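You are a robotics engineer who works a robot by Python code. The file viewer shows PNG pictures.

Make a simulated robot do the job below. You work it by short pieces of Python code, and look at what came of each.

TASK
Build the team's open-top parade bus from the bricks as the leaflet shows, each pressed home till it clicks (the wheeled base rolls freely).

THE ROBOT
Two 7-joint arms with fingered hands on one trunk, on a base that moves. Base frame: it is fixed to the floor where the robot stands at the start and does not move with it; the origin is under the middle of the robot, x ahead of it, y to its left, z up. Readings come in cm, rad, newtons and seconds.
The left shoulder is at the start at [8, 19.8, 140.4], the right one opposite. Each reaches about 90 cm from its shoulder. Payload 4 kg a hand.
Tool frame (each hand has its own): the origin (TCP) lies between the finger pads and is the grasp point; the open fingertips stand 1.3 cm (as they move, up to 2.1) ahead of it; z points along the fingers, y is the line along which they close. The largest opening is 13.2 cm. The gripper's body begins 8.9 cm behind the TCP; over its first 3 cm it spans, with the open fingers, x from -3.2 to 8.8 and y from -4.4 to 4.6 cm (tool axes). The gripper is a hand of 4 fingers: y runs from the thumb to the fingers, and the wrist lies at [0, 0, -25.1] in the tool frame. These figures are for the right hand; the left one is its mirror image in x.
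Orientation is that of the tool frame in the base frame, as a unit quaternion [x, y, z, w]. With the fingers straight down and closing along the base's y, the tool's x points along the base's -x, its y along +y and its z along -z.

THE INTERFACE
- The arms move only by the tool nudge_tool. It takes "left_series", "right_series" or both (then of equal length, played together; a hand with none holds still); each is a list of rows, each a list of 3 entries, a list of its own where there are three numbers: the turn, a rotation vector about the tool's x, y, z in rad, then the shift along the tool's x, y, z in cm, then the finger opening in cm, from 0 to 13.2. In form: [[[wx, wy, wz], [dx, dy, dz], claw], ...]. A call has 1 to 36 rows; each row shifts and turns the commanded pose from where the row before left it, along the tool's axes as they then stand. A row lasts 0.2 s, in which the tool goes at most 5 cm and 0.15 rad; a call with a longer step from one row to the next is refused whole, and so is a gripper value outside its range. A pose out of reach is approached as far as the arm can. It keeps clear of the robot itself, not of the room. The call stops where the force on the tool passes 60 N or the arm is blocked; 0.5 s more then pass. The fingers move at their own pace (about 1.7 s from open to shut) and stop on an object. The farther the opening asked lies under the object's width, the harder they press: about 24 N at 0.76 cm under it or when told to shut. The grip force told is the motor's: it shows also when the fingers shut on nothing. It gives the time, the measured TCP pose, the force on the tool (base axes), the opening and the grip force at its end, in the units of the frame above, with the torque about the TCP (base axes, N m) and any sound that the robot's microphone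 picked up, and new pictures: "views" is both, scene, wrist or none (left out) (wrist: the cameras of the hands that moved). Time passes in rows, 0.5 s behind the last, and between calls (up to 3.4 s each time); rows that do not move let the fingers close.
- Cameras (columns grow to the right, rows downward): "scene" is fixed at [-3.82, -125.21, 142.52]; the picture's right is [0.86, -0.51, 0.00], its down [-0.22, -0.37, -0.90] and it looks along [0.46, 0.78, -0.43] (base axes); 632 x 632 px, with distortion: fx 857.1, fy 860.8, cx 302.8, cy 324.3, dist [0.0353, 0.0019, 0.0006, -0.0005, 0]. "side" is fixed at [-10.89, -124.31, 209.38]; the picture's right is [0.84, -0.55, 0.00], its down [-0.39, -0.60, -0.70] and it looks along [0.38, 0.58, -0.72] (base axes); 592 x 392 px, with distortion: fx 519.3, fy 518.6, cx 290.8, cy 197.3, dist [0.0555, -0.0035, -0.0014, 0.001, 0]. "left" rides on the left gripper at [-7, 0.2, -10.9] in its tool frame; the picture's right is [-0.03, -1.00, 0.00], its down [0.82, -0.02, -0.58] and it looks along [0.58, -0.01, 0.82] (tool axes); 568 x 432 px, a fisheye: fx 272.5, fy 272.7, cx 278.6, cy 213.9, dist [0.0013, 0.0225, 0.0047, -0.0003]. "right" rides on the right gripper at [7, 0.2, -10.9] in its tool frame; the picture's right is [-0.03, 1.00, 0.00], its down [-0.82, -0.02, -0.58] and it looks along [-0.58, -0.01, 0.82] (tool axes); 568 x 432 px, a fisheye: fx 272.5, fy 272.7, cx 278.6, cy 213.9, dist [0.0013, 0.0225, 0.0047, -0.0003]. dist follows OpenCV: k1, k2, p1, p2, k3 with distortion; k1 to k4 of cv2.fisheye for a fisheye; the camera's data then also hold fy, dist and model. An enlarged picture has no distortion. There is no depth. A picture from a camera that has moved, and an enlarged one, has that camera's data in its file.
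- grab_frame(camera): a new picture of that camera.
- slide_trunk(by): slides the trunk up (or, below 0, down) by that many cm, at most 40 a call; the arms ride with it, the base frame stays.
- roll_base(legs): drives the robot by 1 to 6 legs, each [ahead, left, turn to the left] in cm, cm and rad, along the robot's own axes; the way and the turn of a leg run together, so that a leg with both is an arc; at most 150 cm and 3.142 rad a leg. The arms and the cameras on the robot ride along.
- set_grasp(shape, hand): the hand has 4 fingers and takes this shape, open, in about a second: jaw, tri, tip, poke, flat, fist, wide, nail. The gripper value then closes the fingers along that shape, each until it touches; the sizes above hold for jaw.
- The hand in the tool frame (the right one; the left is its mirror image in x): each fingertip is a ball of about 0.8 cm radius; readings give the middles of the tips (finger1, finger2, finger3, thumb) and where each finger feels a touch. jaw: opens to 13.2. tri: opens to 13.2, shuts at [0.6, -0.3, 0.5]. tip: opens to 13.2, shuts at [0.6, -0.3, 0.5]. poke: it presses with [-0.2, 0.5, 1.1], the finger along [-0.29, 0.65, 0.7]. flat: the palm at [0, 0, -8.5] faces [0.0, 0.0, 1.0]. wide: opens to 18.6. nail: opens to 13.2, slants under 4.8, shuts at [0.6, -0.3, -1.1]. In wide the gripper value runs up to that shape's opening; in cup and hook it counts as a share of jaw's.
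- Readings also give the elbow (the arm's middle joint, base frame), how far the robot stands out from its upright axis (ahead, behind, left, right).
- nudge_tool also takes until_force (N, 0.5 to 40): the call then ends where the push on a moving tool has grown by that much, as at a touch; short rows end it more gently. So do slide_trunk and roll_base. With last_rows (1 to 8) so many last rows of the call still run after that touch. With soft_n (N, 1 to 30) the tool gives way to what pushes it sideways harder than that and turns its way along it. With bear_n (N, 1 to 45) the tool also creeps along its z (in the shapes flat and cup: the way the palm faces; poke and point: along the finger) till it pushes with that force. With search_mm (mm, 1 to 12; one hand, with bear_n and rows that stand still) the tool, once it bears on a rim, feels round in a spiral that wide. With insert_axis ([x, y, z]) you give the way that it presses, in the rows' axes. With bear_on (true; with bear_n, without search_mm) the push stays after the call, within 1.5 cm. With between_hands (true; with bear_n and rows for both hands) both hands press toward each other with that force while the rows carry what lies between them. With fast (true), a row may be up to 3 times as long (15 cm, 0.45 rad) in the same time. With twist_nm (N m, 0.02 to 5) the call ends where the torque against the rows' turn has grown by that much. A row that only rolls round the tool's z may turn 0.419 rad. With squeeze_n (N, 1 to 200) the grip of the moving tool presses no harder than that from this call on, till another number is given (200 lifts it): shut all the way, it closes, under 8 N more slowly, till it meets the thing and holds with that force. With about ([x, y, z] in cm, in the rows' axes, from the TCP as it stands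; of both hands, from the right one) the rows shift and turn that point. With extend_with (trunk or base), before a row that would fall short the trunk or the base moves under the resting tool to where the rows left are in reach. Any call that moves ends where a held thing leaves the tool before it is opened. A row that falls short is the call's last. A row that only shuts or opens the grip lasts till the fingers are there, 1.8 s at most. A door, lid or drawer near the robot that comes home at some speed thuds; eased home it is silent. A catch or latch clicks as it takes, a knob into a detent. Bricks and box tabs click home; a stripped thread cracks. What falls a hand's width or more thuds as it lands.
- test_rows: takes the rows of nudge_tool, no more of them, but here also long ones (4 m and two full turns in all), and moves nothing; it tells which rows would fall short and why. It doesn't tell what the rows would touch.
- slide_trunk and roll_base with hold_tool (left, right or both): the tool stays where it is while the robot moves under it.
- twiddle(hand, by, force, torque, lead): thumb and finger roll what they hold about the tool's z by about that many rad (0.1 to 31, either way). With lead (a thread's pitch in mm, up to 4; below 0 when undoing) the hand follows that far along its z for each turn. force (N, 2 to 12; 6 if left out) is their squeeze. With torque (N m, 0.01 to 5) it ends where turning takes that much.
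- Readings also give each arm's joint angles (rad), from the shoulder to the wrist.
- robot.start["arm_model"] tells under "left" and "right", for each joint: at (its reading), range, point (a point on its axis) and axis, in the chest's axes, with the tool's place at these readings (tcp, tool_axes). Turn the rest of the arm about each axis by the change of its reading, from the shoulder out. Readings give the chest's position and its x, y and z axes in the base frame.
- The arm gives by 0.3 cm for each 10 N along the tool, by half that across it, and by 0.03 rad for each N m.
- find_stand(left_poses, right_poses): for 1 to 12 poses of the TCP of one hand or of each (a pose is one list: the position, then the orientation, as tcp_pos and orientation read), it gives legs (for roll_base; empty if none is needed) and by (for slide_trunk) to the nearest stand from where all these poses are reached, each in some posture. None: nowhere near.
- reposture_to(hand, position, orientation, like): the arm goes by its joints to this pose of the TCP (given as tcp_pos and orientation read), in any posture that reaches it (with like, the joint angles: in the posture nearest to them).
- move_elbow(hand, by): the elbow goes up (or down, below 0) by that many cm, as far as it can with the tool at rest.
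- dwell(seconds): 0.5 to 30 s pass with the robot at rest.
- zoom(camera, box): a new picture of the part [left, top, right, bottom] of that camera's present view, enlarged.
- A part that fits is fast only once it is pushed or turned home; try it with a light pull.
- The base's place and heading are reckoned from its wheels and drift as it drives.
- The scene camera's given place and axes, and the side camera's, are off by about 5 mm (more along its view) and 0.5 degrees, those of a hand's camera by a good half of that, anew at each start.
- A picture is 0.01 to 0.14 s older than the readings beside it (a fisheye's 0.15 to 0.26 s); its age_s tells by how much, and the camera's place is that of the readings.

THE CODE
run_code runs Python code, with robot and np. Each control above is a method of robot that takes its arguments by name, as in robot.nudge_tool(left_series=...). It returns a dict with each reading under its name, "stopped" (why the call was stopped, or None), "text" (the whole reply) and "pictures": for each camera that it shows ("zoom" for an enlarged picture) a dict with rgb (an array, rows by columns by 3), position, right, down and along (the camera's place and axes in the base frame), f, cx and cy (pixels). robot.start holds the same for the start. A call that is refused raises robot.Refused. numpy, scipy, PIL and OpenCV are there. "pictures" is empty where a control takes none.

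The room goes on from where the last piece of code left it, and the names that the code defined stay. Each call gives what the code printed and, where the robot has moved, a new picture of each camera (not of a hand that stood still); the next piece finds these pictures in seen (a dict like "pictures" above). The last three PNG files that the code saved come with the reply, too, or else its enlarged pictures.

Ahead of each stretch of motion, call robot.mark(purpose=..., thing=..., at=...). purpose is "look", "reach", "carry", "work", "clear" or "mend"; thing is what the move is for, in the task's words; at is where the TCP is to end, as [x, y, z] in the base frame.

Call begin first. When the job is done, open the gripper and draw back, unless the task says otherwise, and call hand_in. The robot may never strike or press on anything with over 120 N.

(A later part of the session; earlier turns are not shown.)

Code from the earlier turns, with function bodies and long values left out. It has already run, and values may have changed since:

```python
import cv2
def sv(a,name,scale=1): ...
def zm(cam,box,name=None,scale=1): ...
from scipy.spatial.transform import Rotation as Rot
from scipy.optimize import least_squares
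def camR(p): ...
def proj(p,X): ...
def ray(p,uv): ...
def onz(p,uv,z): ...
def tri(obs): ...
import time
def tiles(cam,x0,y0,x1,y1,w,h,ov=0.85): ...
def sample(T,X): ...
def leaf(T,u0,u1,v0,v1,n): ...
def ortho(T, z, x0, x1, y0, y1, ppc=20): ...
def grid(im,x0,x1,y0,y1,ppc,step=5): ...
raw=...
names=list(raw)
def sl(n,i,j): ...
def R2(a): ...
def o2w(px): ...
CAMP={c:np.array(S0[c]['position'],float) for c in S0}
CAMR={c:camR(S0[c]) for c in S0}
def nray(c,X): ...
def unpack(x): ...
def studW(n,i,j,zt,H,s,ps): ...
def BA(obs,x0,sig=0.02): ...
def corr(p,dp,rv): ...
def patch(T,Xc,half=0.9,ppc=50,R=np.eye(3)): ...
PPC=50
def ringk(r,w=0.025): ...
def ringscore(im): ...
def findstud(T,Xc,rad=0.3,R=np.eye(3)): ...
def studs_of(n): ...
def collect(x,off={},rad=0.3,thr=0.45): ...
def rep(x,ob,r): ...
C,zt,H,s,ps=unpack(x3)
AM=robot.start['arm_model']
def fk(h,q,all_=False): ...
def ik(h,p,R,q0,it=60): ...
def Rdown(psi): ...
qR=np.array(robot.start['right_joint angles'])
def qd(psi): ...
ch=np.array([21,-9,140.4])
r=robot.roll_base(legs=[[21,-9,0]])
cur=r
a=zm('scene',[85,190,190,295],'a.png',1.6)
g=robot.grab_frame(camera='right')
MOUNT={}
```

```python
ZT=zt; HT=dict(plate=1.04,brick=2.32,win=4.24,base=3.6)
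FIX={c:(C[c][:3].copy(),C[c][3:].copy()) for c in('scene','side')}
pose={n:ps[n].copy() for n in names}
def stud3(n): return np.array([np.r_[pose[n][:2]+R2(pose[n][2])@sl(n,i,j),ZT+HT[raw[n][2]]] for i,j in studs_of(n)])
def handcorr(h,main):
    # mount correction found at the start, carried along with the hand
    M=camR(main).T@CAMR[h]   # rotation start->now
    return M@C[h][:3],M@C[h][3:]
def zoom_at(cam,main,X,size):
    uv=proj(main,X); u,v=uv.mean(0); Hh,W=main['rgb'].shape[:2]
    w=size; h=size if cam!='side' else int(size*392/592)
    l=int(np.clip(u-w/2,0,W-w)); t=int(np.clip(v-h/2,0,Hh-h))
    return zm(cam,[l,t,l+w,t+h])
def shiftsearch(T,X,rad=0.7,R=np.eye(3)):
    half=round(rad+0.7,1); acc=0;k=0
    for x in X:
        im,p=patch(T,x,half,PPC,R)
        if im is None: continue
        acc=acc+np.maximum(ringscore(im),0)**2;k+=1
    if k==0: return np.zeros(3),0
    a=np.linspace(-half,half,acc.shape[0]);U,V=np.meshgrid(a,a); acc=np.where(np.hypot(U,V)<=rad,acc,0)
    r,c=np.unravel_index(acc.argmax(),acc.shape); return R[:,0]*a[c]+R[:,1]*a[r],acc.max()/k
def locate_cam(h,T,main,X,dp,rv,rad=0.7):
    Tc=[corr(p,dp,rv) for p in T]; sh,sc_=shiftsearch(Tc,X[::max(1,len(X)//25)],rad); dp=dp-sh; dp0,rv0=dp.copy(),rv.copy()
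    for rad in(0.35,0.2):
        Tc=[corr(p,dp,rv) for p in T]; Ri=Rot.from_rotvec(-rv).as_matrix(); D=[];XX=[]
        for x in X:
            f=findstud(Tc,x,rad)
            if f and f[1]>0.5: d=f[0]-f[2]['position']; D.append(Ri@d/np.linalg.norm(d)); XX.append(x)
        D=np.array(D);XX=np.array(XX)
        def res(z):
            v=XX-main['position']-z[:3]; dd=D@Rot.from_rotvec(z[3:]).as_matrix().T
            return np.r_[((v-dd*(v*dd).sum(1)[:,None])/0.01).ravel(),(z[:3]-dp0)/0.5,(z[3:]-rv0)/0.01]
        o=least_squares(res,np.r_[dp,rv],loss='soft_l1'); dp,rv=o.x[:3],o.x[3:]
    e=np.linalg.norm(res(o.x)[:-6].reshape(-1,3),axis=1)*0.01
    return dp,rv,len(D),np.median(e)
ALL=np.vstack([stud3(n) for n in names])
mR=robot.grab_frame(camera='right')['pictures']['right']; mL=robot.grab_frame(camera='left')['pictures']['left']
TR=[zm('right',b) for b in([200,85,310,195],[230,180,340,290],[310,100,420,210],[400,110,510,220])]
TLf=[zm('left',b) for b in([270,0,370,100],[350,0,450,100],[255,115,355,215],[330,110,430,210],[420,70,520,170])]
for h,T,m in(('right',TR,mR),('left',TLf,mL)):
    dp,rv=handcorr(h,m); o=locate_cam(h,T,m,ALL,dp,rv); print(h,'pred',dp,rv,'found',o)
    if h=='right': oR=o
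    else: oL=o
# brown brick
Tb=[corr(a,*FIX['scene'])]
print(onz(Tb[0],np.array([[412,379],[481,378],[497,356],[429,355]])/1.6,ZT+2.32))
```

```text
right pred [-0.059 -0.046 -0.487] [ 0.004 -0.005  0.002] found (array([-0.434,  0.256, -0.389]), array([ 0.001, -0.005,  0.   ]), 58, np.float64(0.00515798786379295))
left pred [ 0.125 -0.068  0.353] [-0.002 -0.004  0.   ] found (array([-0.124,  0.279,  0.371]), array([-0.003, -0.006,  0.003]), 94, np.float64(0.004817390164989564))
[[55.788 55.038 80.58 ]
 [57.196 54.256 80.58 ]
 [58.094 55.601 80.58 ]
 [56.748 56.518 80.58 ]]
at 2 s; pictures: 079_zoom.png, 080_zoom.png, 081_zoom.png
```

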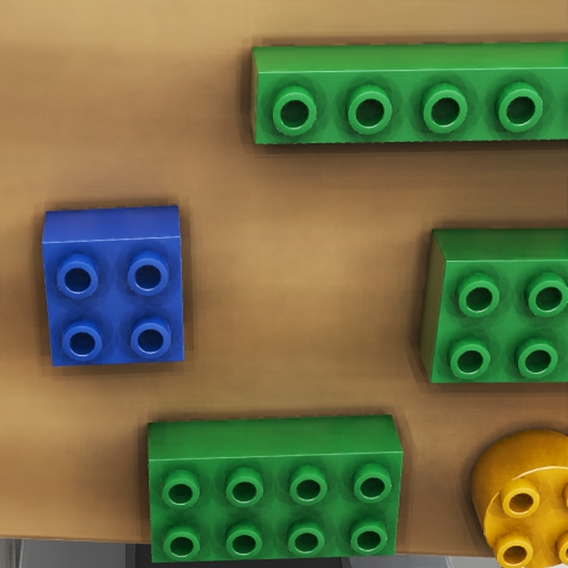

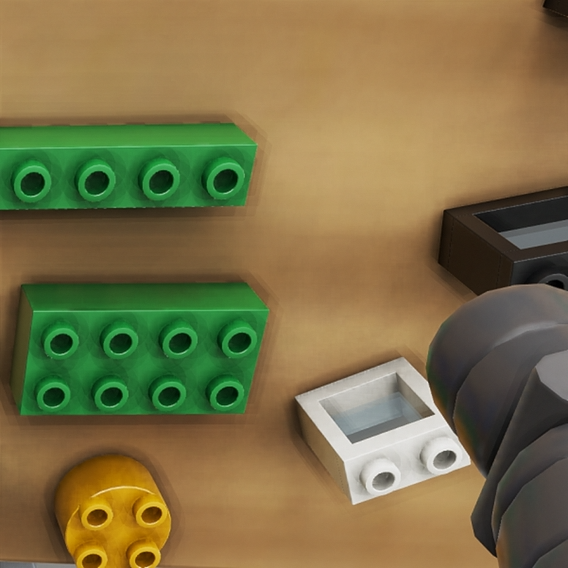

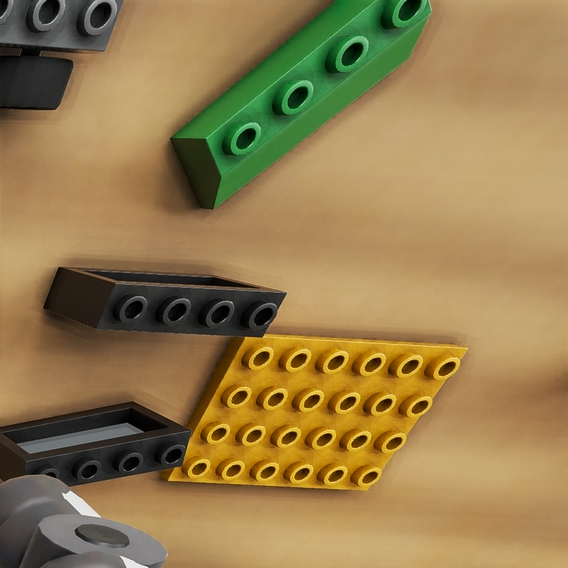

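```python
OFF=np.array([-0.31,0.32,0.05])   # world = reckoned + OFF
def tcp(h,r=None):
    r=r or cur; return np.array(r[h+'_tcp_pos'])+OFF, Rot.from_quat(r[h+'_orientation']).as_matrix()
def curve(pts,rad=4):
    pts=[np.asarray(p,float) for p in pts]; out=[pts[0]]
    for k in range(1,len(pts)-1):
        a,b,c=pts[k-1],pts[k],pts[k+1]; la=np.linalg.norm(b-a); lc=np.linalg.norm(c-b)
        ra=min(rad,la*(0.5 if k>1 else 0.6)); rc=min(rad,lc*(0.5 if k<len(pts)-2 else 0.6))
        A=b+(a-b)*ra/la; Cc=b+(c-b)*rc/lc
        for t in np.linspace(0,1,12): out.append((1-t)**2*A+2*t*(1-t)*b+t*t*Cc)
    out.append(pts[-1]); out=np.array(out)
    s=np.r_[0,np.cumsum(np.linalg.norm(np.diff(out,axis=0),axis=1))]; return out,s
def ease(n,ramp=3):
    v=np.minimum(np.minimum(np.arange(n)+0.6,np.arange(n)[::-1]+0.6)/ramp,1); return np.cumsum(v)/v.sum()
def sstep(u,a,b): t=np.clip((u-a)/(b-a),0,1); return 0.5*t+0.5*t*t*(3-2*t)
def plan(h,way,R1,claw,claw0=None,rot=(0,1),grip=(0,1),vmax=4.2,n=None,rad=4,start=None,rv=None):
    p0,R0=start or tcp(h); out,s=curve([p0]+list(way),rad)
    if rv is None: rv=Rot.from_matrix(R1@R0.T).as_rotvec()
    if claw0 is None: claw0=CLAW[h]
    for m in ([n] if n else range(2,37)):
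        u=ease(m); Pp=np.stack([np.interp(u*s[-1],s,out[:,k]) for k in range(3)],1)
        ut=np.arange(1,m+1)/m
        fr=sstep(ut,*rot); rows=[]; p,R=p0,R0; ok=True
        for k in range(m):
            Rn=Rot.from_rotvec(rv*fr[k]).as_matrix()@R0
            w=Rot.from_matrix(R.T@Rn).as_rotvec(); d=R.T@(Pp[k]-p)
            if np.linalg.norm(w)>0.148 or np.linalg.norm(d)>vmax: ok=False
            g=np.clip((ut[k]-grip[0])/(grip[1]-grip[0]),0,1)
            rows.append([w.tolist(),d.tolist(),float(claw0+(claw-claw0)*g)]); p,R=Pp[k],Rn
        if ok or n: return rows
    raise Exception('too long')
CLAW={'left':13.2,'right':13.2}
def brief(r,hs=('right',)):
    print('t',r['t'],'stopped:',r['stopped'])
    for h in hs:
        p,R=tcp(h,r); e=Rot.from_matrix(R@np.diag([-1.,1,-1])).as_euler('xyz',degrees=True)
        print(h,'W',p,'rpy',e.round(2),'F',r[h+'_contact_force'],'T',r[h+'_torque'],'w',r[h+'_gripper_width'],'g',r[h+'_grasp_force'])
    known=('t:','left_','right_','trunk travel','robot x','stands out','chest ')
    for l in r['text'].split('\n'):
        if not l.startswith(known) or 'touch' in l or 'mean' in l: print('  >',l)
def go(right=None,left=None,**kw):
    global cur
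    a={}
    if right: a['right_series']=right; CLAW['right']=right[-1][2]
    if left: a['left_series']=left; CLAW['left']=left[-1][2]
    cur=robot.nudge_tool(**a,**kw); brief(cur,[h for h,x in(('right',right),('left',left)) if x]); return cur
def Rd(deg): return Rdown(np.radians(deg))
def mark(purpose,thing,at): robot.mark(purpose=purpose,thing=thing,at=[round(float(v),1) for v in np.asarray(at)-OFF])
n='g24a'; tgt=np.r_[pose[n][:2],ZT+8]; psi=np.degrees(pose[n][2])
rowsR=plan('right',[[50,-20,95],tgt],Rd(psi),4.6,rad=8,grip=(0,0.6))
rowsL=plan('left',[[52,22,102]],Rd(0),13.2,n=len(rowsR))
print(len(rowsR)); t=robot.test_rows(right_series=rowsR,left_series=rowsL); print(t['text'])
```

```text
14
left hand would fall short: row 9, 10, 11, 12, 13, 14 (row 9: the arm would meet the robot's body; short by 1.4 cm and 0.0 rad; no clear posture reaches the last pose from here; it does with the base 0.0 cm ahead and 10.0 to the left; it does with the tool turned by [0.192, -0.192, 0.0] rad about the base axes; with extend_with the robot looks for a place from which the rows are in reach)
right hand would fall short: row 3, 4, 5, 6, 7, 8, 9, 10 (row 3: the arm would meet the robot's body; short by 1.0 cm and 0.035 rad; another posture of the arm reaches the last pose; with extend_with the robot looks for a place from which the rows are in reach)
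left fingertips at the last pose, as now bent (base frame): [[53.8, 29.2, 101.4], [50.2, 29.2, 101.4], [50.2, 14.4, 101.4], [53.8, 14.4, 101.4]]
right fingertips at the last pose, as now bent (base frame): [[58.5, -10.2, 85.9], [58.6, -13.8, 85.9], [43.8, -14.3, 85.8], [43.7, -10.7, 85.8]]
at 2 s; pictures: scene, side
```

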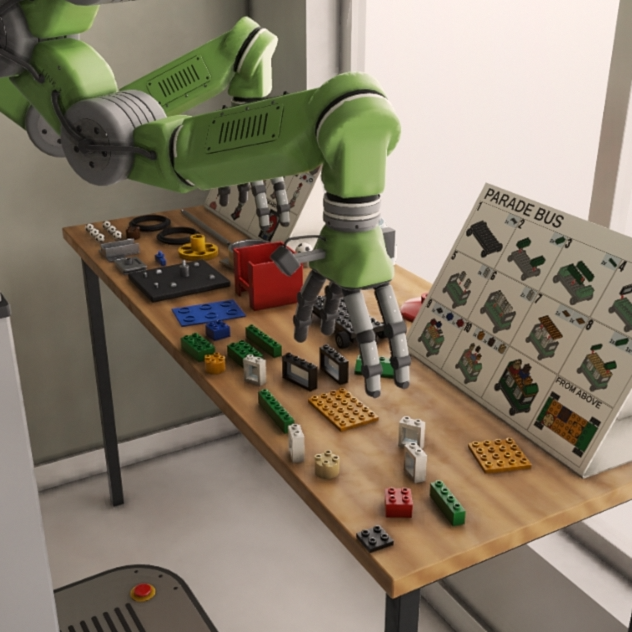

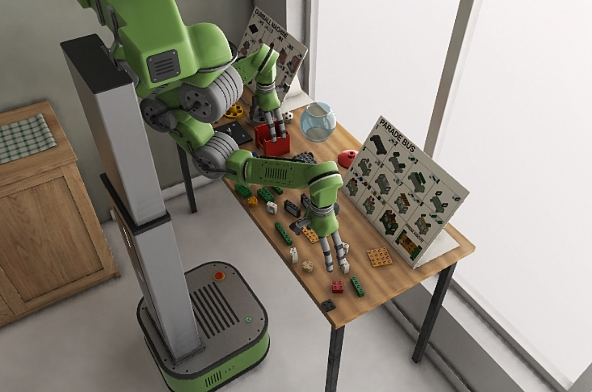

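```python
def tst(right=None,left=None):
    a={}
    if right: a['right_series']=right
    if left: a['left_series']=left
    t=robot.test_rows(**a); s='\n'.join(l for l in t['text'].split('\n') if 'fingertips' not in l); return s
rowsR=plan('right',[[57,-40,91],[55,-20,89],tgt],Rd(psi),4.6,rad=8,grip=(0,0.6))
rowsL=plan('left',[[60,25,100]],Rd(0),13.2,n=len(rowsR))
print(len(rowsR),tst(rowsR,rowsL))
for n in names:
    if n=='base': continue
    for dz in (2,9):
        p=np.r_[pose[n][:2],ZT+dz]
        rows=plan('right',[[58,-45,88],p],Rd(np.degrees(pose[n][2])),4.6,rad=8)
        print(n,dz,tst(rows,plan('left',[[60,25,100]],Rd(0),13.2,n=len(rows)))[:260])
```

```text
15 every row is in reach
slope 2 every row is in reach
slope 9 every row is in reach
bw1 2 every row is in reach
bw1 9 every row is in reach
bw2 2 every row is in reach
bw2 9 every row is in reach
p46 2 every row is in reach
p46 9 every row is in reach
p44 2 every row is in reach
p44 9 every row is in reach
wa 2 every row is in reach
wa 9 every row is in reach
wb 2 every row is in reach
wb 9 every row is in reach
g14 2 every row is in reach
g14 9 every row is in reach
red 2 every row is in reach
red 9 every row is in reach
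blk 2 every row is in reach
blk 9 every row is in reach
tan 2 every row is in reach
tan 9 every row is in reach
wc 2 every row is in reach
wc 9 every row is in reach
g16b 2 every row is in reach
g16b 9 every row is in reach
wd 2 every row is in reach
wd 9 every row is in reach
org 2 every row is in reach
org 9 every row is in reach
g24a 2 every row is in reach
g24a 9 every row is in reach
g16a 2 every row is in reach
g16a 9 every row is in reach
blue 2 every row is in reach
blue 9 every row is in reach
g24b 2 every row is in reach
g24b 9 every row is in reach
at 2 s; pictures: scene, side
```

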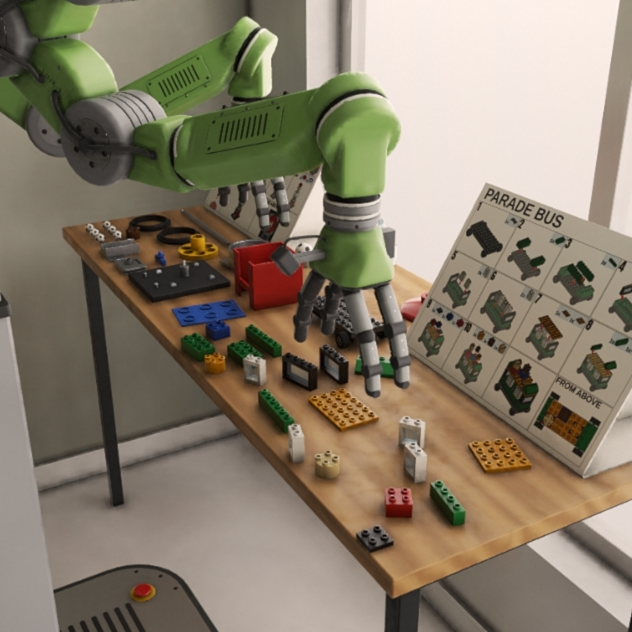

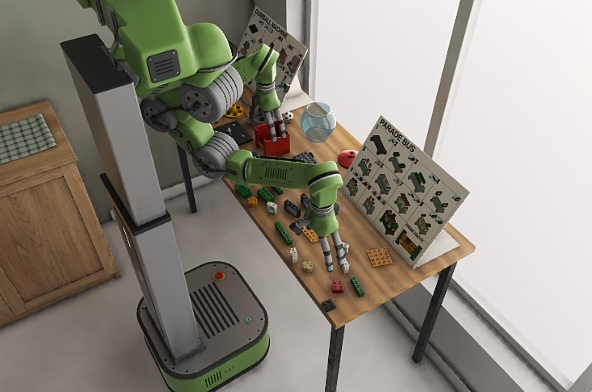

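```python
mark('reach','green 2x4 brick',tgt)
go(rowsR,rowsL); print(tgt,psi); print(cur['right_fingertips'],cur['right_joint angles'],cur['chest position'])
```

```text
t 3.8 stopped: stopped in row 3 (right hand): the arm was blocked (upper arm on the robot's body); the commanded pose is now the measured one
right W [ 44.29 -52.47  98.94] rpy [ 0.09  0.46 -7.  ] F [0.1, 0.0, -0.2] T [-0.01, -0.03, 0.02] w 9.56 g 14.0
left W [58.49 -0.32 99.85] rpy [-0.    0.34 -0.34] F [-0.1, -0.2, 0.7] T [-0.02, 0.0, -0.02] w 13.18 g 0.1
  > left joints allow a turn about the tool's z of: [0.873, -5.411]
  > right joints allow a turn about the tool's z of: [0.0, -1.745]
  > the right upper arm leant on something, up to 70 N
  > hardest press of base, trunk or arm so far: 69 N
  > stops so far: 1
  > stopped in row 3 (right hand): the arm was blocked (upper arm on the robot's body); the commanded pose is now the measured one
[ 51.123 -12.069  86.26 ] -88.34369061359153
[[1.81, 4.17, 0.79], [-1.84, 4.25, 0.81], [-1.76, -4.18, 0.83], [1.82, -4.69, 0.66]] [0.972, -1.019, 1.627, 1.21, 0.834, -2.297, -1.587] [20.87, -9.27, 140.68]
at 4 s; hardest press of base, trunk or arm so far: 69 N; pictures: scene, right, left, side
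```

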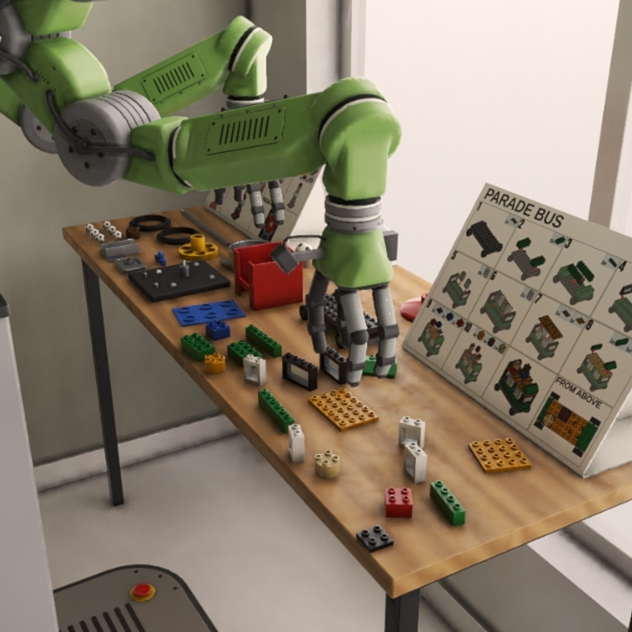

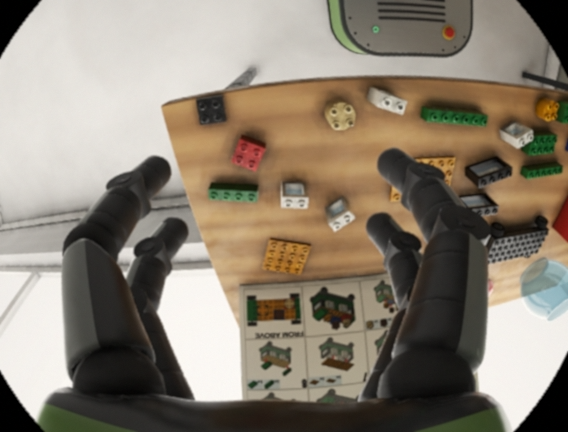

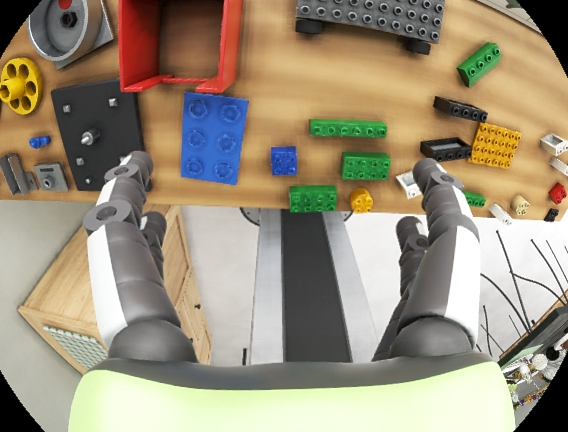

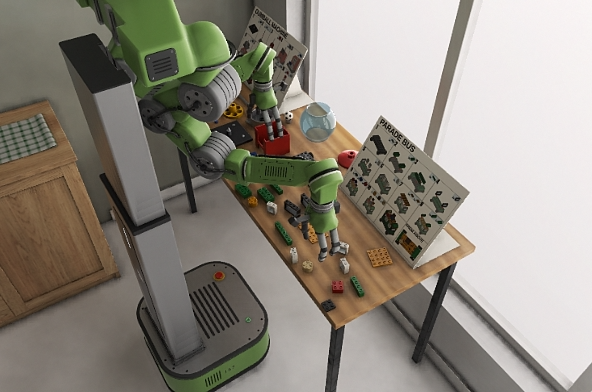

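```python
a=zm('side',[50,0,290,200],'a.png',2)
b=zm('scene',[0,0,260,260],'b.png',1.5)
print(cur['text'])
for q in (robot.start['right_joint angles'],cur['right_joint angles']):
    print(fk('right',np.array(q),True)[2][:6])
```

```text
t: 3.8
left_tcp_pos: [58.8, -0.64, 99.8]
left_orientation: [0.003, 1.0, 0.0, -0.003]
left_contact_force: [-0.1, -0.2, 0.7]
left_torque: [-0.02, 0.0, -0.02]
left_gripper_width: 13.18
left_grasp_force: 0.1
left_shape: jaw
left_fingertips: [[-1.79, 7.43, 0.5], [1.82, 7.35, 0.52], [1.77, -7.41, 0.52], [-1.86, -7.32, 0.5]]
left_joint angles: [-0.351, -0.644, 1.271, 1.367, 2.035, 2.655, -2.33]
left_elbow: [31.14, 9.66, 115.97]
right_tcp_pos: [44.6, -52.79, 98.89]
right_orientation: [0.061, 0.998, 0.001, -0.004]
right_contact_force: [0.1, 0.0, -0.2]
right_torque: [-0.01, -0.03, 0.02]
right_gripper_width: 9.56
right_grasp_force: 14.0
right_shape: jaw
right_fingertips: [[1.81, 4.17, 0.79], [-1.84, 4.25, 0.81], [-1.76, -4.18, 0.83], [1.82, -4.69, 0.66]]
right_joint angles: [0.972, -1.019, 1.627, 1.21, 0.834, -2.297, -1.587]
right_elbow: [27.44, -27.47, 120.24]
left joints allow a turn about the tool's z of: [0.873, -5.411]
right joints allow a turn about the tool's z of: [0.0, -1.745]
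the right upper arm leant on something, up to 70 N
trunk travel left (down, up): [-81.6, 2.4]
robot x, y, heading: [20.54, -9.15, -0.0]
stands out: [47.5, 27.5, 30.3, 50.5]
chest position: [20.87, -9.27, 140.68]
chest axes: [[1.0, -0.0053, -0.001], [0.0053, 1.0, 0.0007], [0.001, -0.0007, 1.0]]
hardest press of base, trunk or arm so far: 69 N
stops so far: 1
stopped in row 3 (right hand): the arm was blocked (upper arm on the robot's body); the commanded pose is now the measured one
[[  7.88  -19.68   10.04 ]
 [  7.88  -19.68    0.03 ]
 [  0.641  -7.39   -8.827]
 [  7.231 -18.564 -20.079]
 [ 12.507 -27.496 -20.942]
 [ 22.651 -44.721 -15.388]]
[[  7.88  -19.68   10.04 ]
 [  7.88  -19.681   0.03 ]
 [ -0.17   -7.873  -8.784]
 [  6.91  -18.247 -20.495]
 [ 12.751 -26.793 -21.597]
 [ 24.079 -43.413 -16.504]]
at 4 s; hardest press of base, trunk or arm so far: 69 N; pictures: a.png, b.png
```

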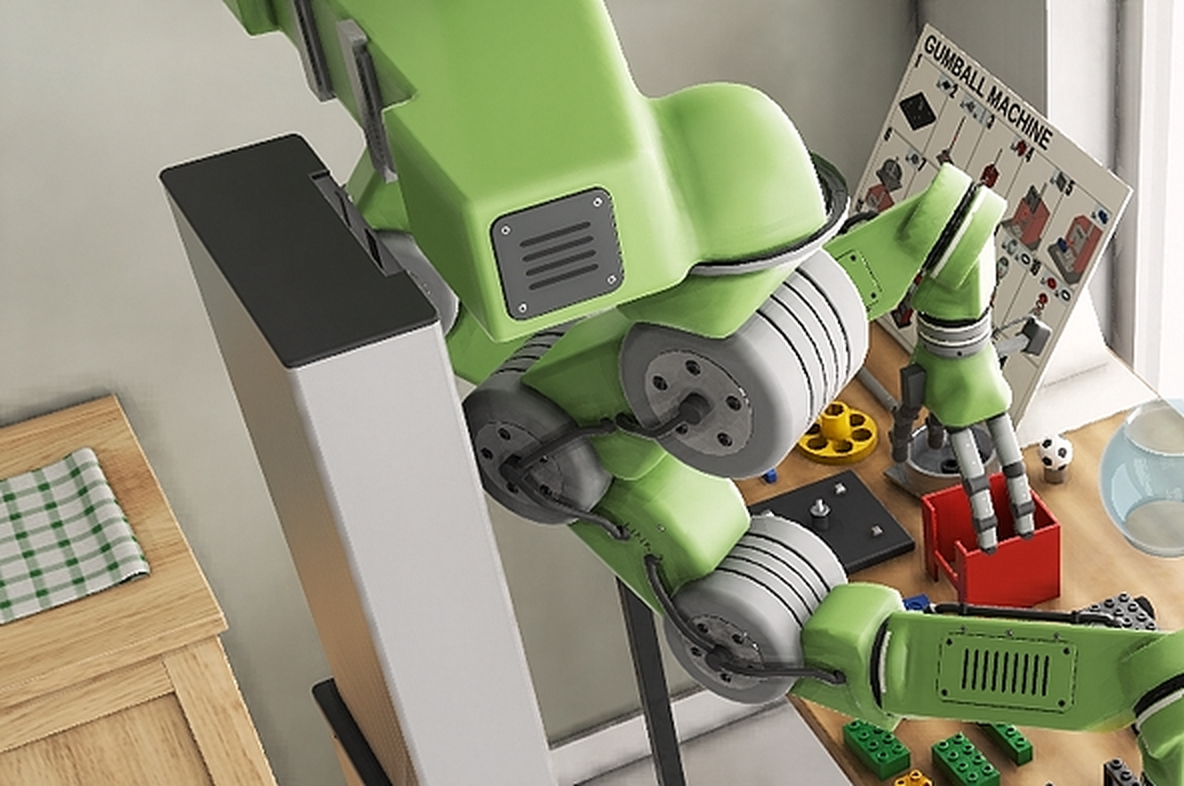

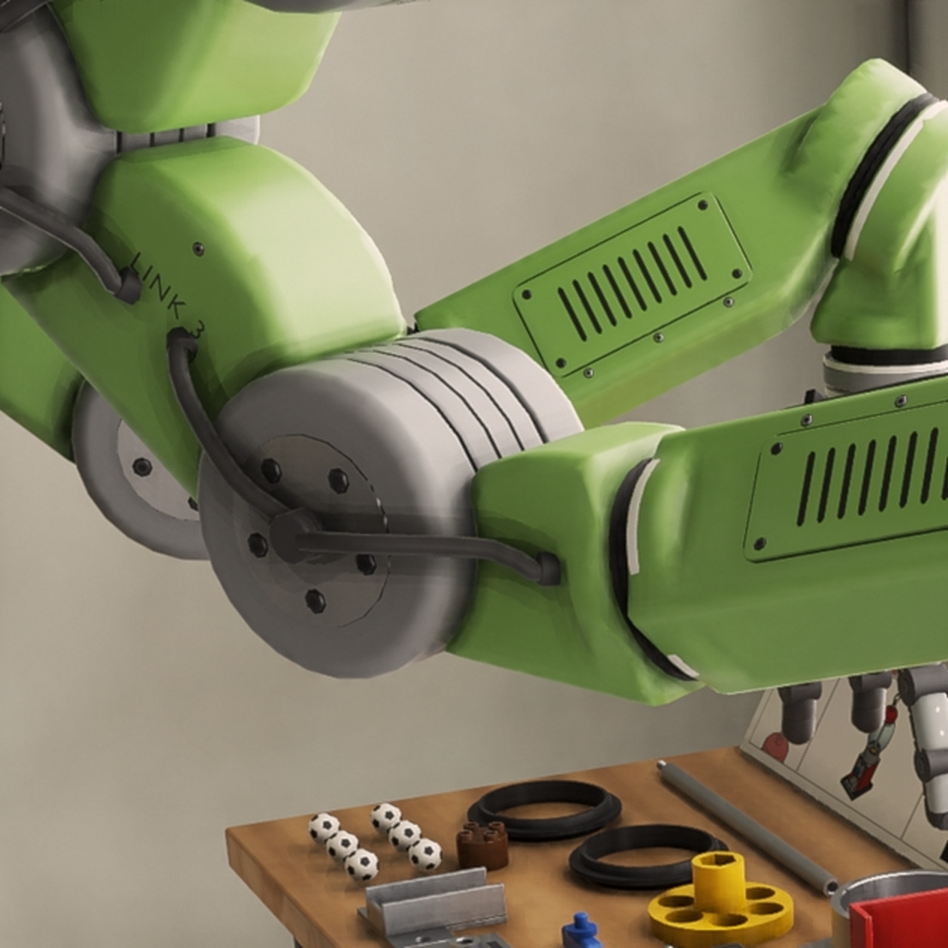

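```python
def colmargin(q,h='right'):
    pts=fk(h,np.array(q),True); c=pts[2][2]; ax=pts[3][2]; rad=np.cross(ax,[0,0,1.]); rad/=np.linalg.norm(rad)
    a=np.linspace(-1,1,15); E=np.vstack([c+np.outer(a,ax)*7+s_*6.5*rad for s_ in(-1,1)]+[c+np.outer(a,rad)*6.5+s_*7*ax for s_ in(-1,1)])
    dx=E[:,0]+9.6; dy=np.abs(E[:,1])-12
    return float(np.where((dx>0)&(dy>0),np.hypot(dx,dy),np.maximum(dx,dy)).min())
print(colmargin(robot.start['right_joint angles']),colmargin(cur['right_joint angles']))
mark('mend','right elbow clear of the trunk',tcp('right')[0])
cur=robot.move_elbow(hand='right',by=-9)
brief(cur); print(cur['right_joint angles'],cur['right_elbow'],colmargin(cur['right_joint angles']))
```

```text
0.9093971278555202 -0.015379947630641766
t 5.4 stopped: None
right W [ 44.28 -52.46  98.97] rpy [ 0.09  0.46 -7.  ] F [-0.1, 0.7, -0.5] T [-0.02, -0.04, 0.04] w 11.15 g 0.1
  > right hand out of reach, approached as far as the arm can: row 1
  > the right upper arm leant on something, up to 51 N
  > hardest press of base, trunk or arm so far: 69 N
  > stops so far: 1
[0.972, -1.019, 1.628, 1.21, 0.836, -2.299, -1.588] [27.69, -27.48, 120.24] -0.015379947630641766
at 5 s; hardest press of base, trunk or arm so far: 69 N; pictures: scene, right, side
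```

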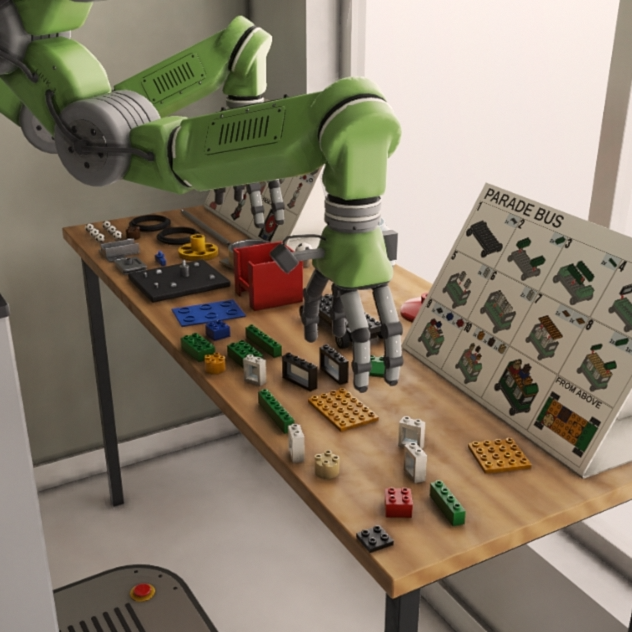

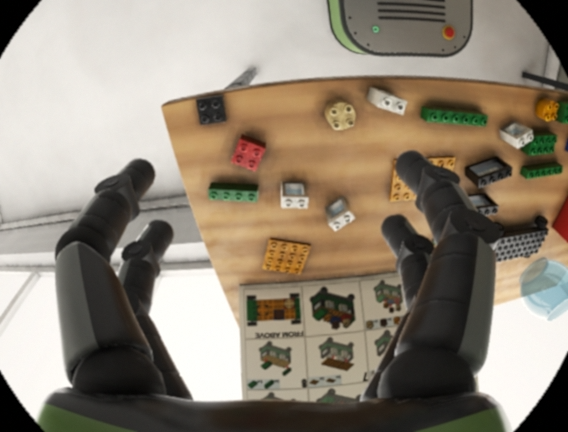

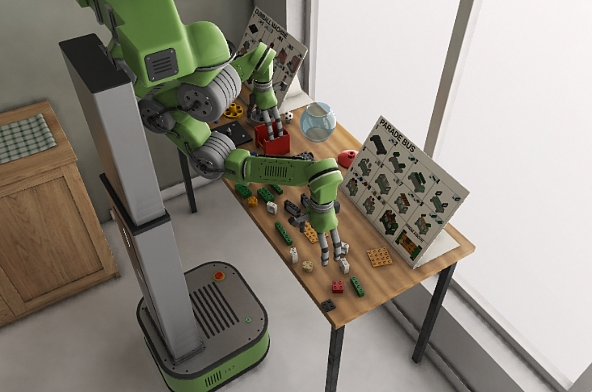

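```python
CLAW['right']=11.15; CLAW['left']=13.2
ch=np.array(cur['chest position'])+OFF
def simpath(h,rows,q0=None,null=0.0):
    p,R=tcp(h); q=np.array(q0 if q0 is not None else cur[h+'_joint angles']); rg=np.array(AM[h]['range']); out=[]
    ch=np.array(cur['chest position'])+OFF
    for w,d,g in rows:
        p=p+R@np.array(d); R=R@Rot.from_rotvec(w).as_matrix()
        for _ in range(8):
            pt,Rt,pts,axs=fk(h,q,True); e=np.r_[(p-ch-pt)/100,Rot.from_matrix(R@Rt.T).as_rotvec()]
            J=np.vstack([np.cross(axs,pt-pts).T/100,axs.T]); q=np.clip(q+np.linalg.pinv(J)@e,rg[:,0],rg[:,1])
        out.append(np.r_[q,colmargin(q,h)])
    return np.array(out)
rows=plan('right',[[45,-58,96],[50,-64,92]],tcp('right')[1],11.15,vmax=2.5)
print(tst(rows)); print(simpath('right',rows))
```

```text
every row is in reach
[[ 0.986 -0.991  1.617  1.187  0.832 -2.295 -1.599  0.311]
 [ 1.003 -0.93   1.592  1.143  0.823 -2.281 -1.624  0.848]
 [ 1.025 -0.831  1.548  1.073  0.806 -2.256 -1.663  1.703]
 [ 1.039 -0.713  1.49   0.993  0.785 -2.223 -1.698  2.593]
 [ 1.04  -0.595  1.426  0.915  0.761 -2.184 -1.723  3.408]
 [ 1.033 -0.478  1.356  0.841  0.736 -2.142 -1.741  4.199]
 [ 1.026 -0.376  1.29   0.78   0.713 -2.103 -1.757  4.965]
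 [ 1.022 -0.313  1.246  0.744  0.698 -2.076 -1.767  5.604]
 [ 1.02  -0.29   1.229  0.731  0.692 -2.066 -1.772  5.88 ]]
at 5 s; hardest press of base, trunk or arm so far: 69 N; pictures: scene, side
```

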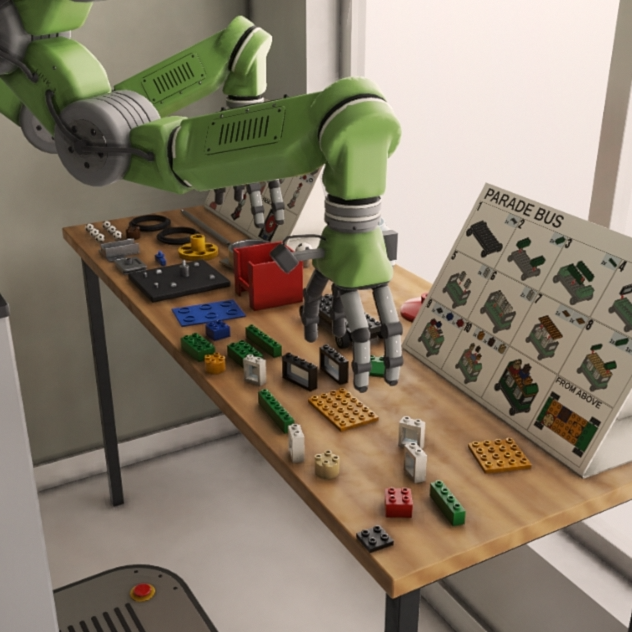

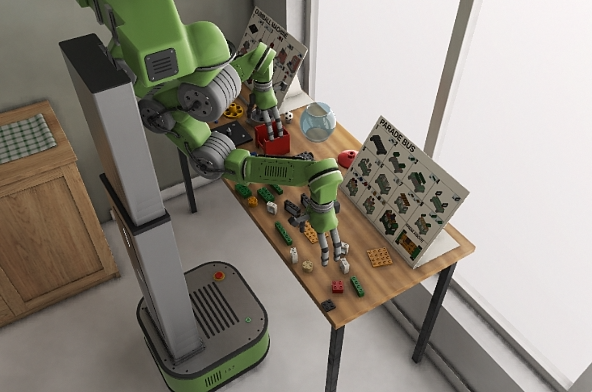

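```python
mark('mend','right upper arm clear of the trunk',[50,-64,92])
go(rows); print(cur['right_joint angles'],cur['right_elbow'],colmargin(cur['right_joint angles']),cur['chest position'])
```

```text
t 7.7 stopped: None
right W [ 50.07 -63.91  92.09] rpy [ 0.19  0.59 -7.11] F [-0.5, 0.0, -0.5] T [-0.01, 0.0, 0.0] w 11.22 g 0.1
  > right joints allow a turn about the tool's z of: [4.887, -1.396]
  > the right upper arm leant on something, up to 42 N
  > hardest press of base, trunk or arm so far: 69 N
  > stops so far: 1
[1.011, -0.302, 1.236, 0.75, 0.707, -2.089, -1.754] [34.16, -37.93, 117.35] 5.70873433089483 [20.87, -9.41, 140.47]
at 8 s; hardest press of base, trunk or arm so far: 69 N; pictures: scene, right, side
```

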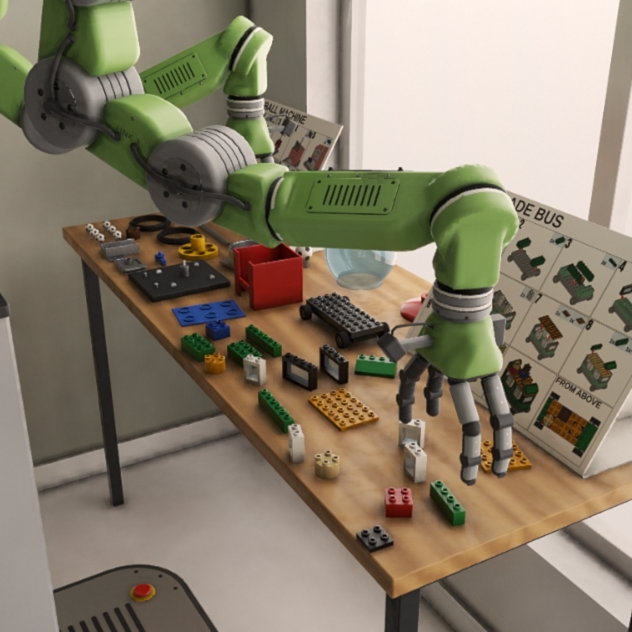

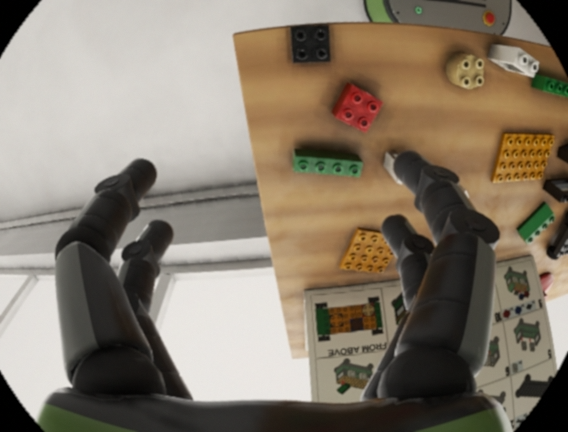

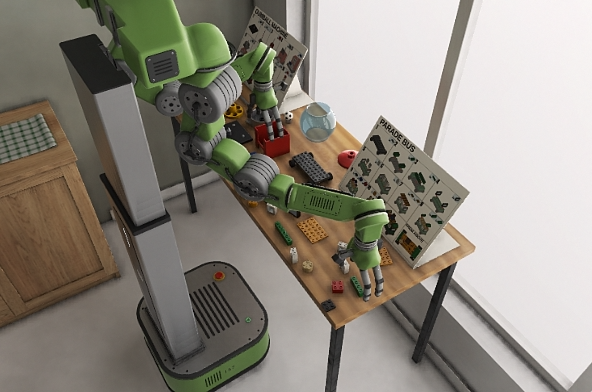

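```python
def track(h,q,p0,R0,p1,R1,n=12):
    ch=np.array(cur['chest position'])+OFF; rg=np.array(AM[h]['range']); rv=Rot.from_matrix(R1@R0.T).as_rotvec(); mm=99
    for f in np.linspace(0,1,n+1)[1:]:
        p=p0+(p1-p0)*f; R=Rot.from_rotvec(rv*f).as_matrix()@R0
        for _ in range(4):
            pt,Rt,pts,axs=fk(h,q,True); e=np.r_[(p-ch-pt)/100,Rot.from_matrix(R@Rt.T).as_rotvec()]
            J=np.vstack([np.cross(axs,pt-pts).T/100,axs.T]); q=np.clip(q+np.linalg.pinv(J)@e,rg[:,0],rg[:,1])
        mm=min(mm,colmargin(q,h))
    return q,mm
def selfmove(h,q,dz):
    q=np.array(q,float); p,R=fk(h,q); z0=fk(h,q,True)[2][3][2]
    for _ in range(300):
        pt,Rt,pts,axs=fk(h,q,True); J=np.vstack([np.cross(axs,pt-pts).T/100,axs.T]); N=np.linalg.svd(J)[2][-1]
        if pts[3][2]-z0<dz: break
        N=N*np.sign(-N[2]); e=np.r_[(p-pt)/100,Rot.from_matrix(R@Rt.T).as_rotvec()]; q=q+N*0.01+np.linalg.pinv(J)@e
        if q[2]<0: break
    return q
for dz in (0,-3,-5,-7):
    q=selfmove('right',cur['right_joint angles'],dz) if dz else np.array(cur['right_joint angles']); print('dz',dz,q)
    p,R=tcp('right'); toy=np.array([71.5,-10,92.]); q,_=track('right',q,p,R,toy,Rd(-90)); s_=''
    for n in ['g24a','g24b','g16a','g16b','bw1','bw2','wd','wc','wa','wb','p44','p46','g14','slope','red','blue','blk','tan','org']:
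        p=np.r_[pose[n][:2],ZT+8]; R=Rd(np.degrees(pose[n][2]))
        q,m1=track('right',q,toy,Rd(-90),p,R); q2,m2=track('right',q,p,R,p-[0,0,6],R,3); s_+=' %s %.1f/%.1f'%(n,m1,m2)
        q,_=track('right',q,p,R,toy,Rd(-90))
    print(s_,q)
```

```text
dz 0 [ 1.011 -0.302  1.236  0.75   0.707 -2.089 -1.754]
 g24a 7.6/9.6 g24b 8.0/11.7 g16a 7.8/9.4 g16b -0.9/-0.9 bw1 3.2/3.2 bw2 4.1/4.1 wd 7.1/7.3 wc -2.6/-1.8 wa 3.0/5.0 wb 1.9/4.0 p44 6.0/13.5 p46 -0.8/-0.3 g14 2.2/6.4 slope 4.8/5.2 red 0.2/2.8 blue 8.3/11.4 blk -0.7/4.7 tan -2.2/-1.9 org 7.6/10.7 [-0.412 -0.028  1.248  0.329  0.602 -1.881  1.012]
dz -3 [ 1.011 -0.203  0.962  1.024  0.802 -2.246 -1.66 ]
 g24a 7.7/9.6 g24b 8.0/11.7 g16a 7.9/9.4 g16b -0.9/-0.9 bw1 3.2/3.2 bw2 4.1/4.1 wd 7.1/7.3 wc -2.6/-1.8 wa 3.0/5.0 wb 1.9/4.0 p44 6.0/13.5 p46 -0.8/-0.3 g14 2.2/6.4 slope 4.8/5.2 red 0.2/2.8 blue 8.3/11.4 blk -0.7/4.7 tan -2.2/-1.8 org 7.6/10.7 [-0.412 -0.028  1.248  0.329  0.602 -1.881  1.012]
dz -5 [ 1.011 -0.106  0.736  1.218  0.877 -2.359 -1.584]
 g24a 7.7/9.6 g24b 8.2/11.6 g16a 8.0/9.4 g16b -0.9/-0.9 bw1 3.2/3.3 bw2 4.1/4.1 wd 7.1/7.3 wc -1.9/-1.6 wa 3.4/5.5 wb 2.3/4.4 p44 6.3/13.7 p46 -0.3/0.2 g14 2.6/6.8 slope 5.1/5.6 red 0.6/3.1 blue 8.4/11.4 blk -0.5/4.9 tan -1.8/-1.5 org 7.7/10.6 [-0.412 -0.027  1.211  0.384  0.616 -1.909  1.026]
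dz -7 [ 1.011  0.039  0.428  1.448  0.971 -2.488 -1.491]
 g24a 8.0/9.6 g24b 8.6/11.6 g16a 8.4/9.4 g16b -0.8/-0.7 bw1 4.0/4.3 bw2 4.1/4.1 wd 7.1/7.3 wc -0.4/-0.1 wa 5.7/8.1 wb 4.8/6.9 p44 8.1/15.1 p46 2.2/2.8 g14 5.1/9.0 slope 7.5/7.9 red 3.3/5.1 blue 8.8/11.4 blk 2.4/6.2 tan 0.4/0.7 org 7.9/10.6 [-0.412  0.043  0.873  0.795  0.729 -2.119  1.14 ]
at 8 s; hardest press of base, trunk or arm so far: 69 N; pictures: none, as the robot has not moved
```

```python
def track2(h,q,ch,p0,R0,p1,R1,n=6):
    rg=np.array(AM[h]['range']); rv=Rot.from_matrix(R1@R0.T).as_rotvec(); mm=99; jm=9; err=0
    for f in np.linspace(0,1,n+1)[1:]:
        p=p0+(p1-p0)*f; R=Rot.from_rotvec(rv*f).as_matrix()@R0
        for _ in range(3):
            pt,Rt,pts,axs=fk(h,q,True); e=np.r_[(p-ch-pt)/100,Rot.from_matrix(R@Rt.T).as_rotvec()]
            J=np.vstack([np.cross(axs,pt-pts).T/100,axs.T]); q=np.clip(q+np.linalg.pinv(J)@e,rg[:,0],rg[:,1])
        err=max(err,np.linalg.norm(e[:3])*100)
        mm=min(mm,colmargin(q,h)); jm=min(jm,np.minimum(q-rg[:,0],rg[:,1]-q).min())
    return q,mm,jm,err
SEQ=[('g24a',-17,3.2,-2),('g24b',-3.5,3.2,-2),('g16a',-10,3.2,-92),('g16b',-10,3.2,-92),('bw1',-17,7,-2),('bw2',-3,7,-2),('wd',-7,7,-92),('wc',-13,7,-92),('wa',-7,7,-92),('wb',-13,7,-92),('p44',-5,8,-92),('p46',-14,8,-92),('g14',-3,9.6,-2),('slope',-16,9.6,-92),('red',-5,9.6,-92),('blue',-8,9.6,-92),('blk',-13,8.5,-92),('tan',-5,11.5,-92),('org',-13,10.3,-92)]
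def simstand(ch,dz):
    ch=np.array(ch,float); q=selfmove('right',cur['right_joint angles'],dz) if dz else np.array(cur['right_joint angles'])
    p,R=fk('right',q); p=p+ch; M={}; JM=9; E=0
    for n,y,hz,ps_ in SEQ:
        hv=np.r_[pose[n][:2],ZT+8]; Rp=Rd(np.degrees(pose[n][2])); top=np.array([71.5,y,ZT+hz+6]); m=99
        for p1,R1,k in((hv,Rp,7),(hv-[0,0,6],Rp,1),(hv,Rp,1),(top,Rd(ps_),7),(top-[0,0,4],Rd(ps_),1),(top,Rd(ps_),1)):
            q,mm,jm,e=track2('right',q,ch,p,R,p1,R1,k); p,R=p1,R1; m=min(m,mm); JM=min(JM,jm); E=max(E,e)
        M[n]=m
    w=sorted(M,key=M.get)[:4]; return ' '.join('%s %.1f'%(k,M[k]) for k in w)+' | jm %.2f err %.2f'%(JM,E)
t=time.time()
for ch_ in [(20.6,-9,140.4),(20.6,-9,134),(15,-9,134),(15,-9,128),(12,-9,128),(12,-5,126),(20.6,-18,132),(16,-15,130),(10,-9,124)]:
    for dz in (0,-7): print(ch_,dz,simstand(ch_,dz))
print(time.time()-t)
```

```text
(20.6, -9, 140.4) 0 tan -2.6 g24a -2.4 wc -2.2 blk -1.2 | jm 0.00 err 12.45
(20.6, -9, 140.4) -7 g16b -0.1 g24a 2.0 wc 2.2 bw2 4.3 | jm 0.09 err 0.04
(20.6, -9, 134) 0 g24a -2.4 wc -2.0 g16b -1.0 tan -0.5 | jm 0.00 err 8.85
(20.6, -9, 134) -7 p46 -1.1 g16b -0.8 g14 0.9 g24a 1.0 | jm 0.00 err 115.61
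(15, -9, 134) 0 g24a -2.6 wc -2.2 tan -1.3 g16b -0.6 | jm 0.00 err 5.98
(15, -9, 134) -7 wc -2.6 wa -2.2 tan -1.5 p46 0.2 | jm 0.00 err 92.81
(15, -9, 128) 0 g24a -2.6 wc -1.9 g16b -0.6 tan -0.6 | jm 0.00 err 4.01
(15, -9, 128) -7 g16b -0.4 g24a 1.0 wc 1.2 tan 1.8 | jm 0.00 err 4.15
(12, -9, 128) 0 g24a -2.5 wc -1.5 g16b -0.5 tan -0.3 | jm 0.00 err 4.20
(12, -9, 128) -7 g16b 0.6 g24a 1.7 wc 2.3 tan 3.6 | jm 0.00 err 4.78
(12, -5, 126) 0 g24a -2.0 g16b -1.4 wc 0.0 bw2 1.8 | jm 0.00 err 5.38
(12, -5, 126) -7 g24a 0.1 g16b 0.7 wc 1.6 bw2 3.0 | jm 0.00 err 3.86
(20.6, -18, 132) 0 wc -2.9 g24a -2.0 blk 0.6 wb 1.1 | jm 0.00 err 11.81
(20.6, -18, 132) -7 g24a 0.3 blk 0.6 tan 1.7 wc 2.0 | jm 0.00 err 11.81
(16, -15, 130) 0 wc -2.2 tan -1.9 g24a -1.8 blk -0.6 | jm 0.00 err 6.57
(16, -15, 130) -7 g24a 0.2 wc 0.8 tan 1.5 blk 2.9 | jm 0.00 err 5.40
(10, -9, 124) 0 g24a -2.3 g16b -0.3 wc 0.7 tan 2.8 | jm 0.00 err 6.14
(10, -9, 124) -7 g16b -0.2 wc 0.7 g24a 1.4 tan 2.8 | jm 0.00 err 3.08
12.476209878921509
at 8 s; hardest press of base, trunk or arm so far: 69 N; pictures: none, as the robot has not moved
```

```python
a=zm('side',[50,0,290,200],'a.png',2); ac=corr(a,*FIX['side'])
for z in (125,130,135,140,145):
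    print(z,(onz(ac,np.array([[162,172],[300,133],[440,320],[290,367]])/2,z)-[20.56,-9.09,0])[:,:2].round(1).tolist())
b=zm('scene',[0,0,260,260],'b.png',1.5); bc=corr(b,*FIX['scene'])
q=np.array(cur['right_joint angles']); pt,Rt,pts,axs=fk('right',q,True); ch=np.array(cur['chest position'])+OFF
im=np.ascontiguousarray(b['rgb']).copy()
for k in (2,3):
    c=pts[k]+ch; ax=axs[k]; rad=np.cross(ax,[0,0,1.]); t_=np.linspace(0,2*np.pi,60)
    for s_ in(-7,7):
        uv=proj(bc,c+s_*ax+6.5*(np.outer(np.cos(t_),rad)+np.outer(np.sin(t_),[0,0,1]))); cv2.polylines(im,[uv.astype(np.int32)],True,(255,0,0),1)
sv(im,'b.png',1.5)
mL=robot.grab_frame(camera='left')['pictures']['left']; sv(mL['rgb'],'c.png',2)
```

```text
125 [[-10.9, 50.6], [0.5, 50.7], [0.1, 18.0], [-11.1, 18.1]]
130 [[-12.1, 40.8], [-1.4, 40.9], [-1.8, 10.1], [-12.3, 10.2]]
135 [[-13.4, 31.0], [-3.3, 31.1], [-3.7, 2.2], [-13.5, 2.3]]
140 [[-14.6, 21.1], [-5.2, 21.2], [-5.6, -5.7], [-14.8, -5.6]]
145 [[-15.8, 11.3], [-7.1, 11.4], [-7.5, -13.6], [-16.0, -13.5]]
at 8 s; hardest press of base, trunk or arm so far: 69 N; pictures: a.png, b.png, c.png
```

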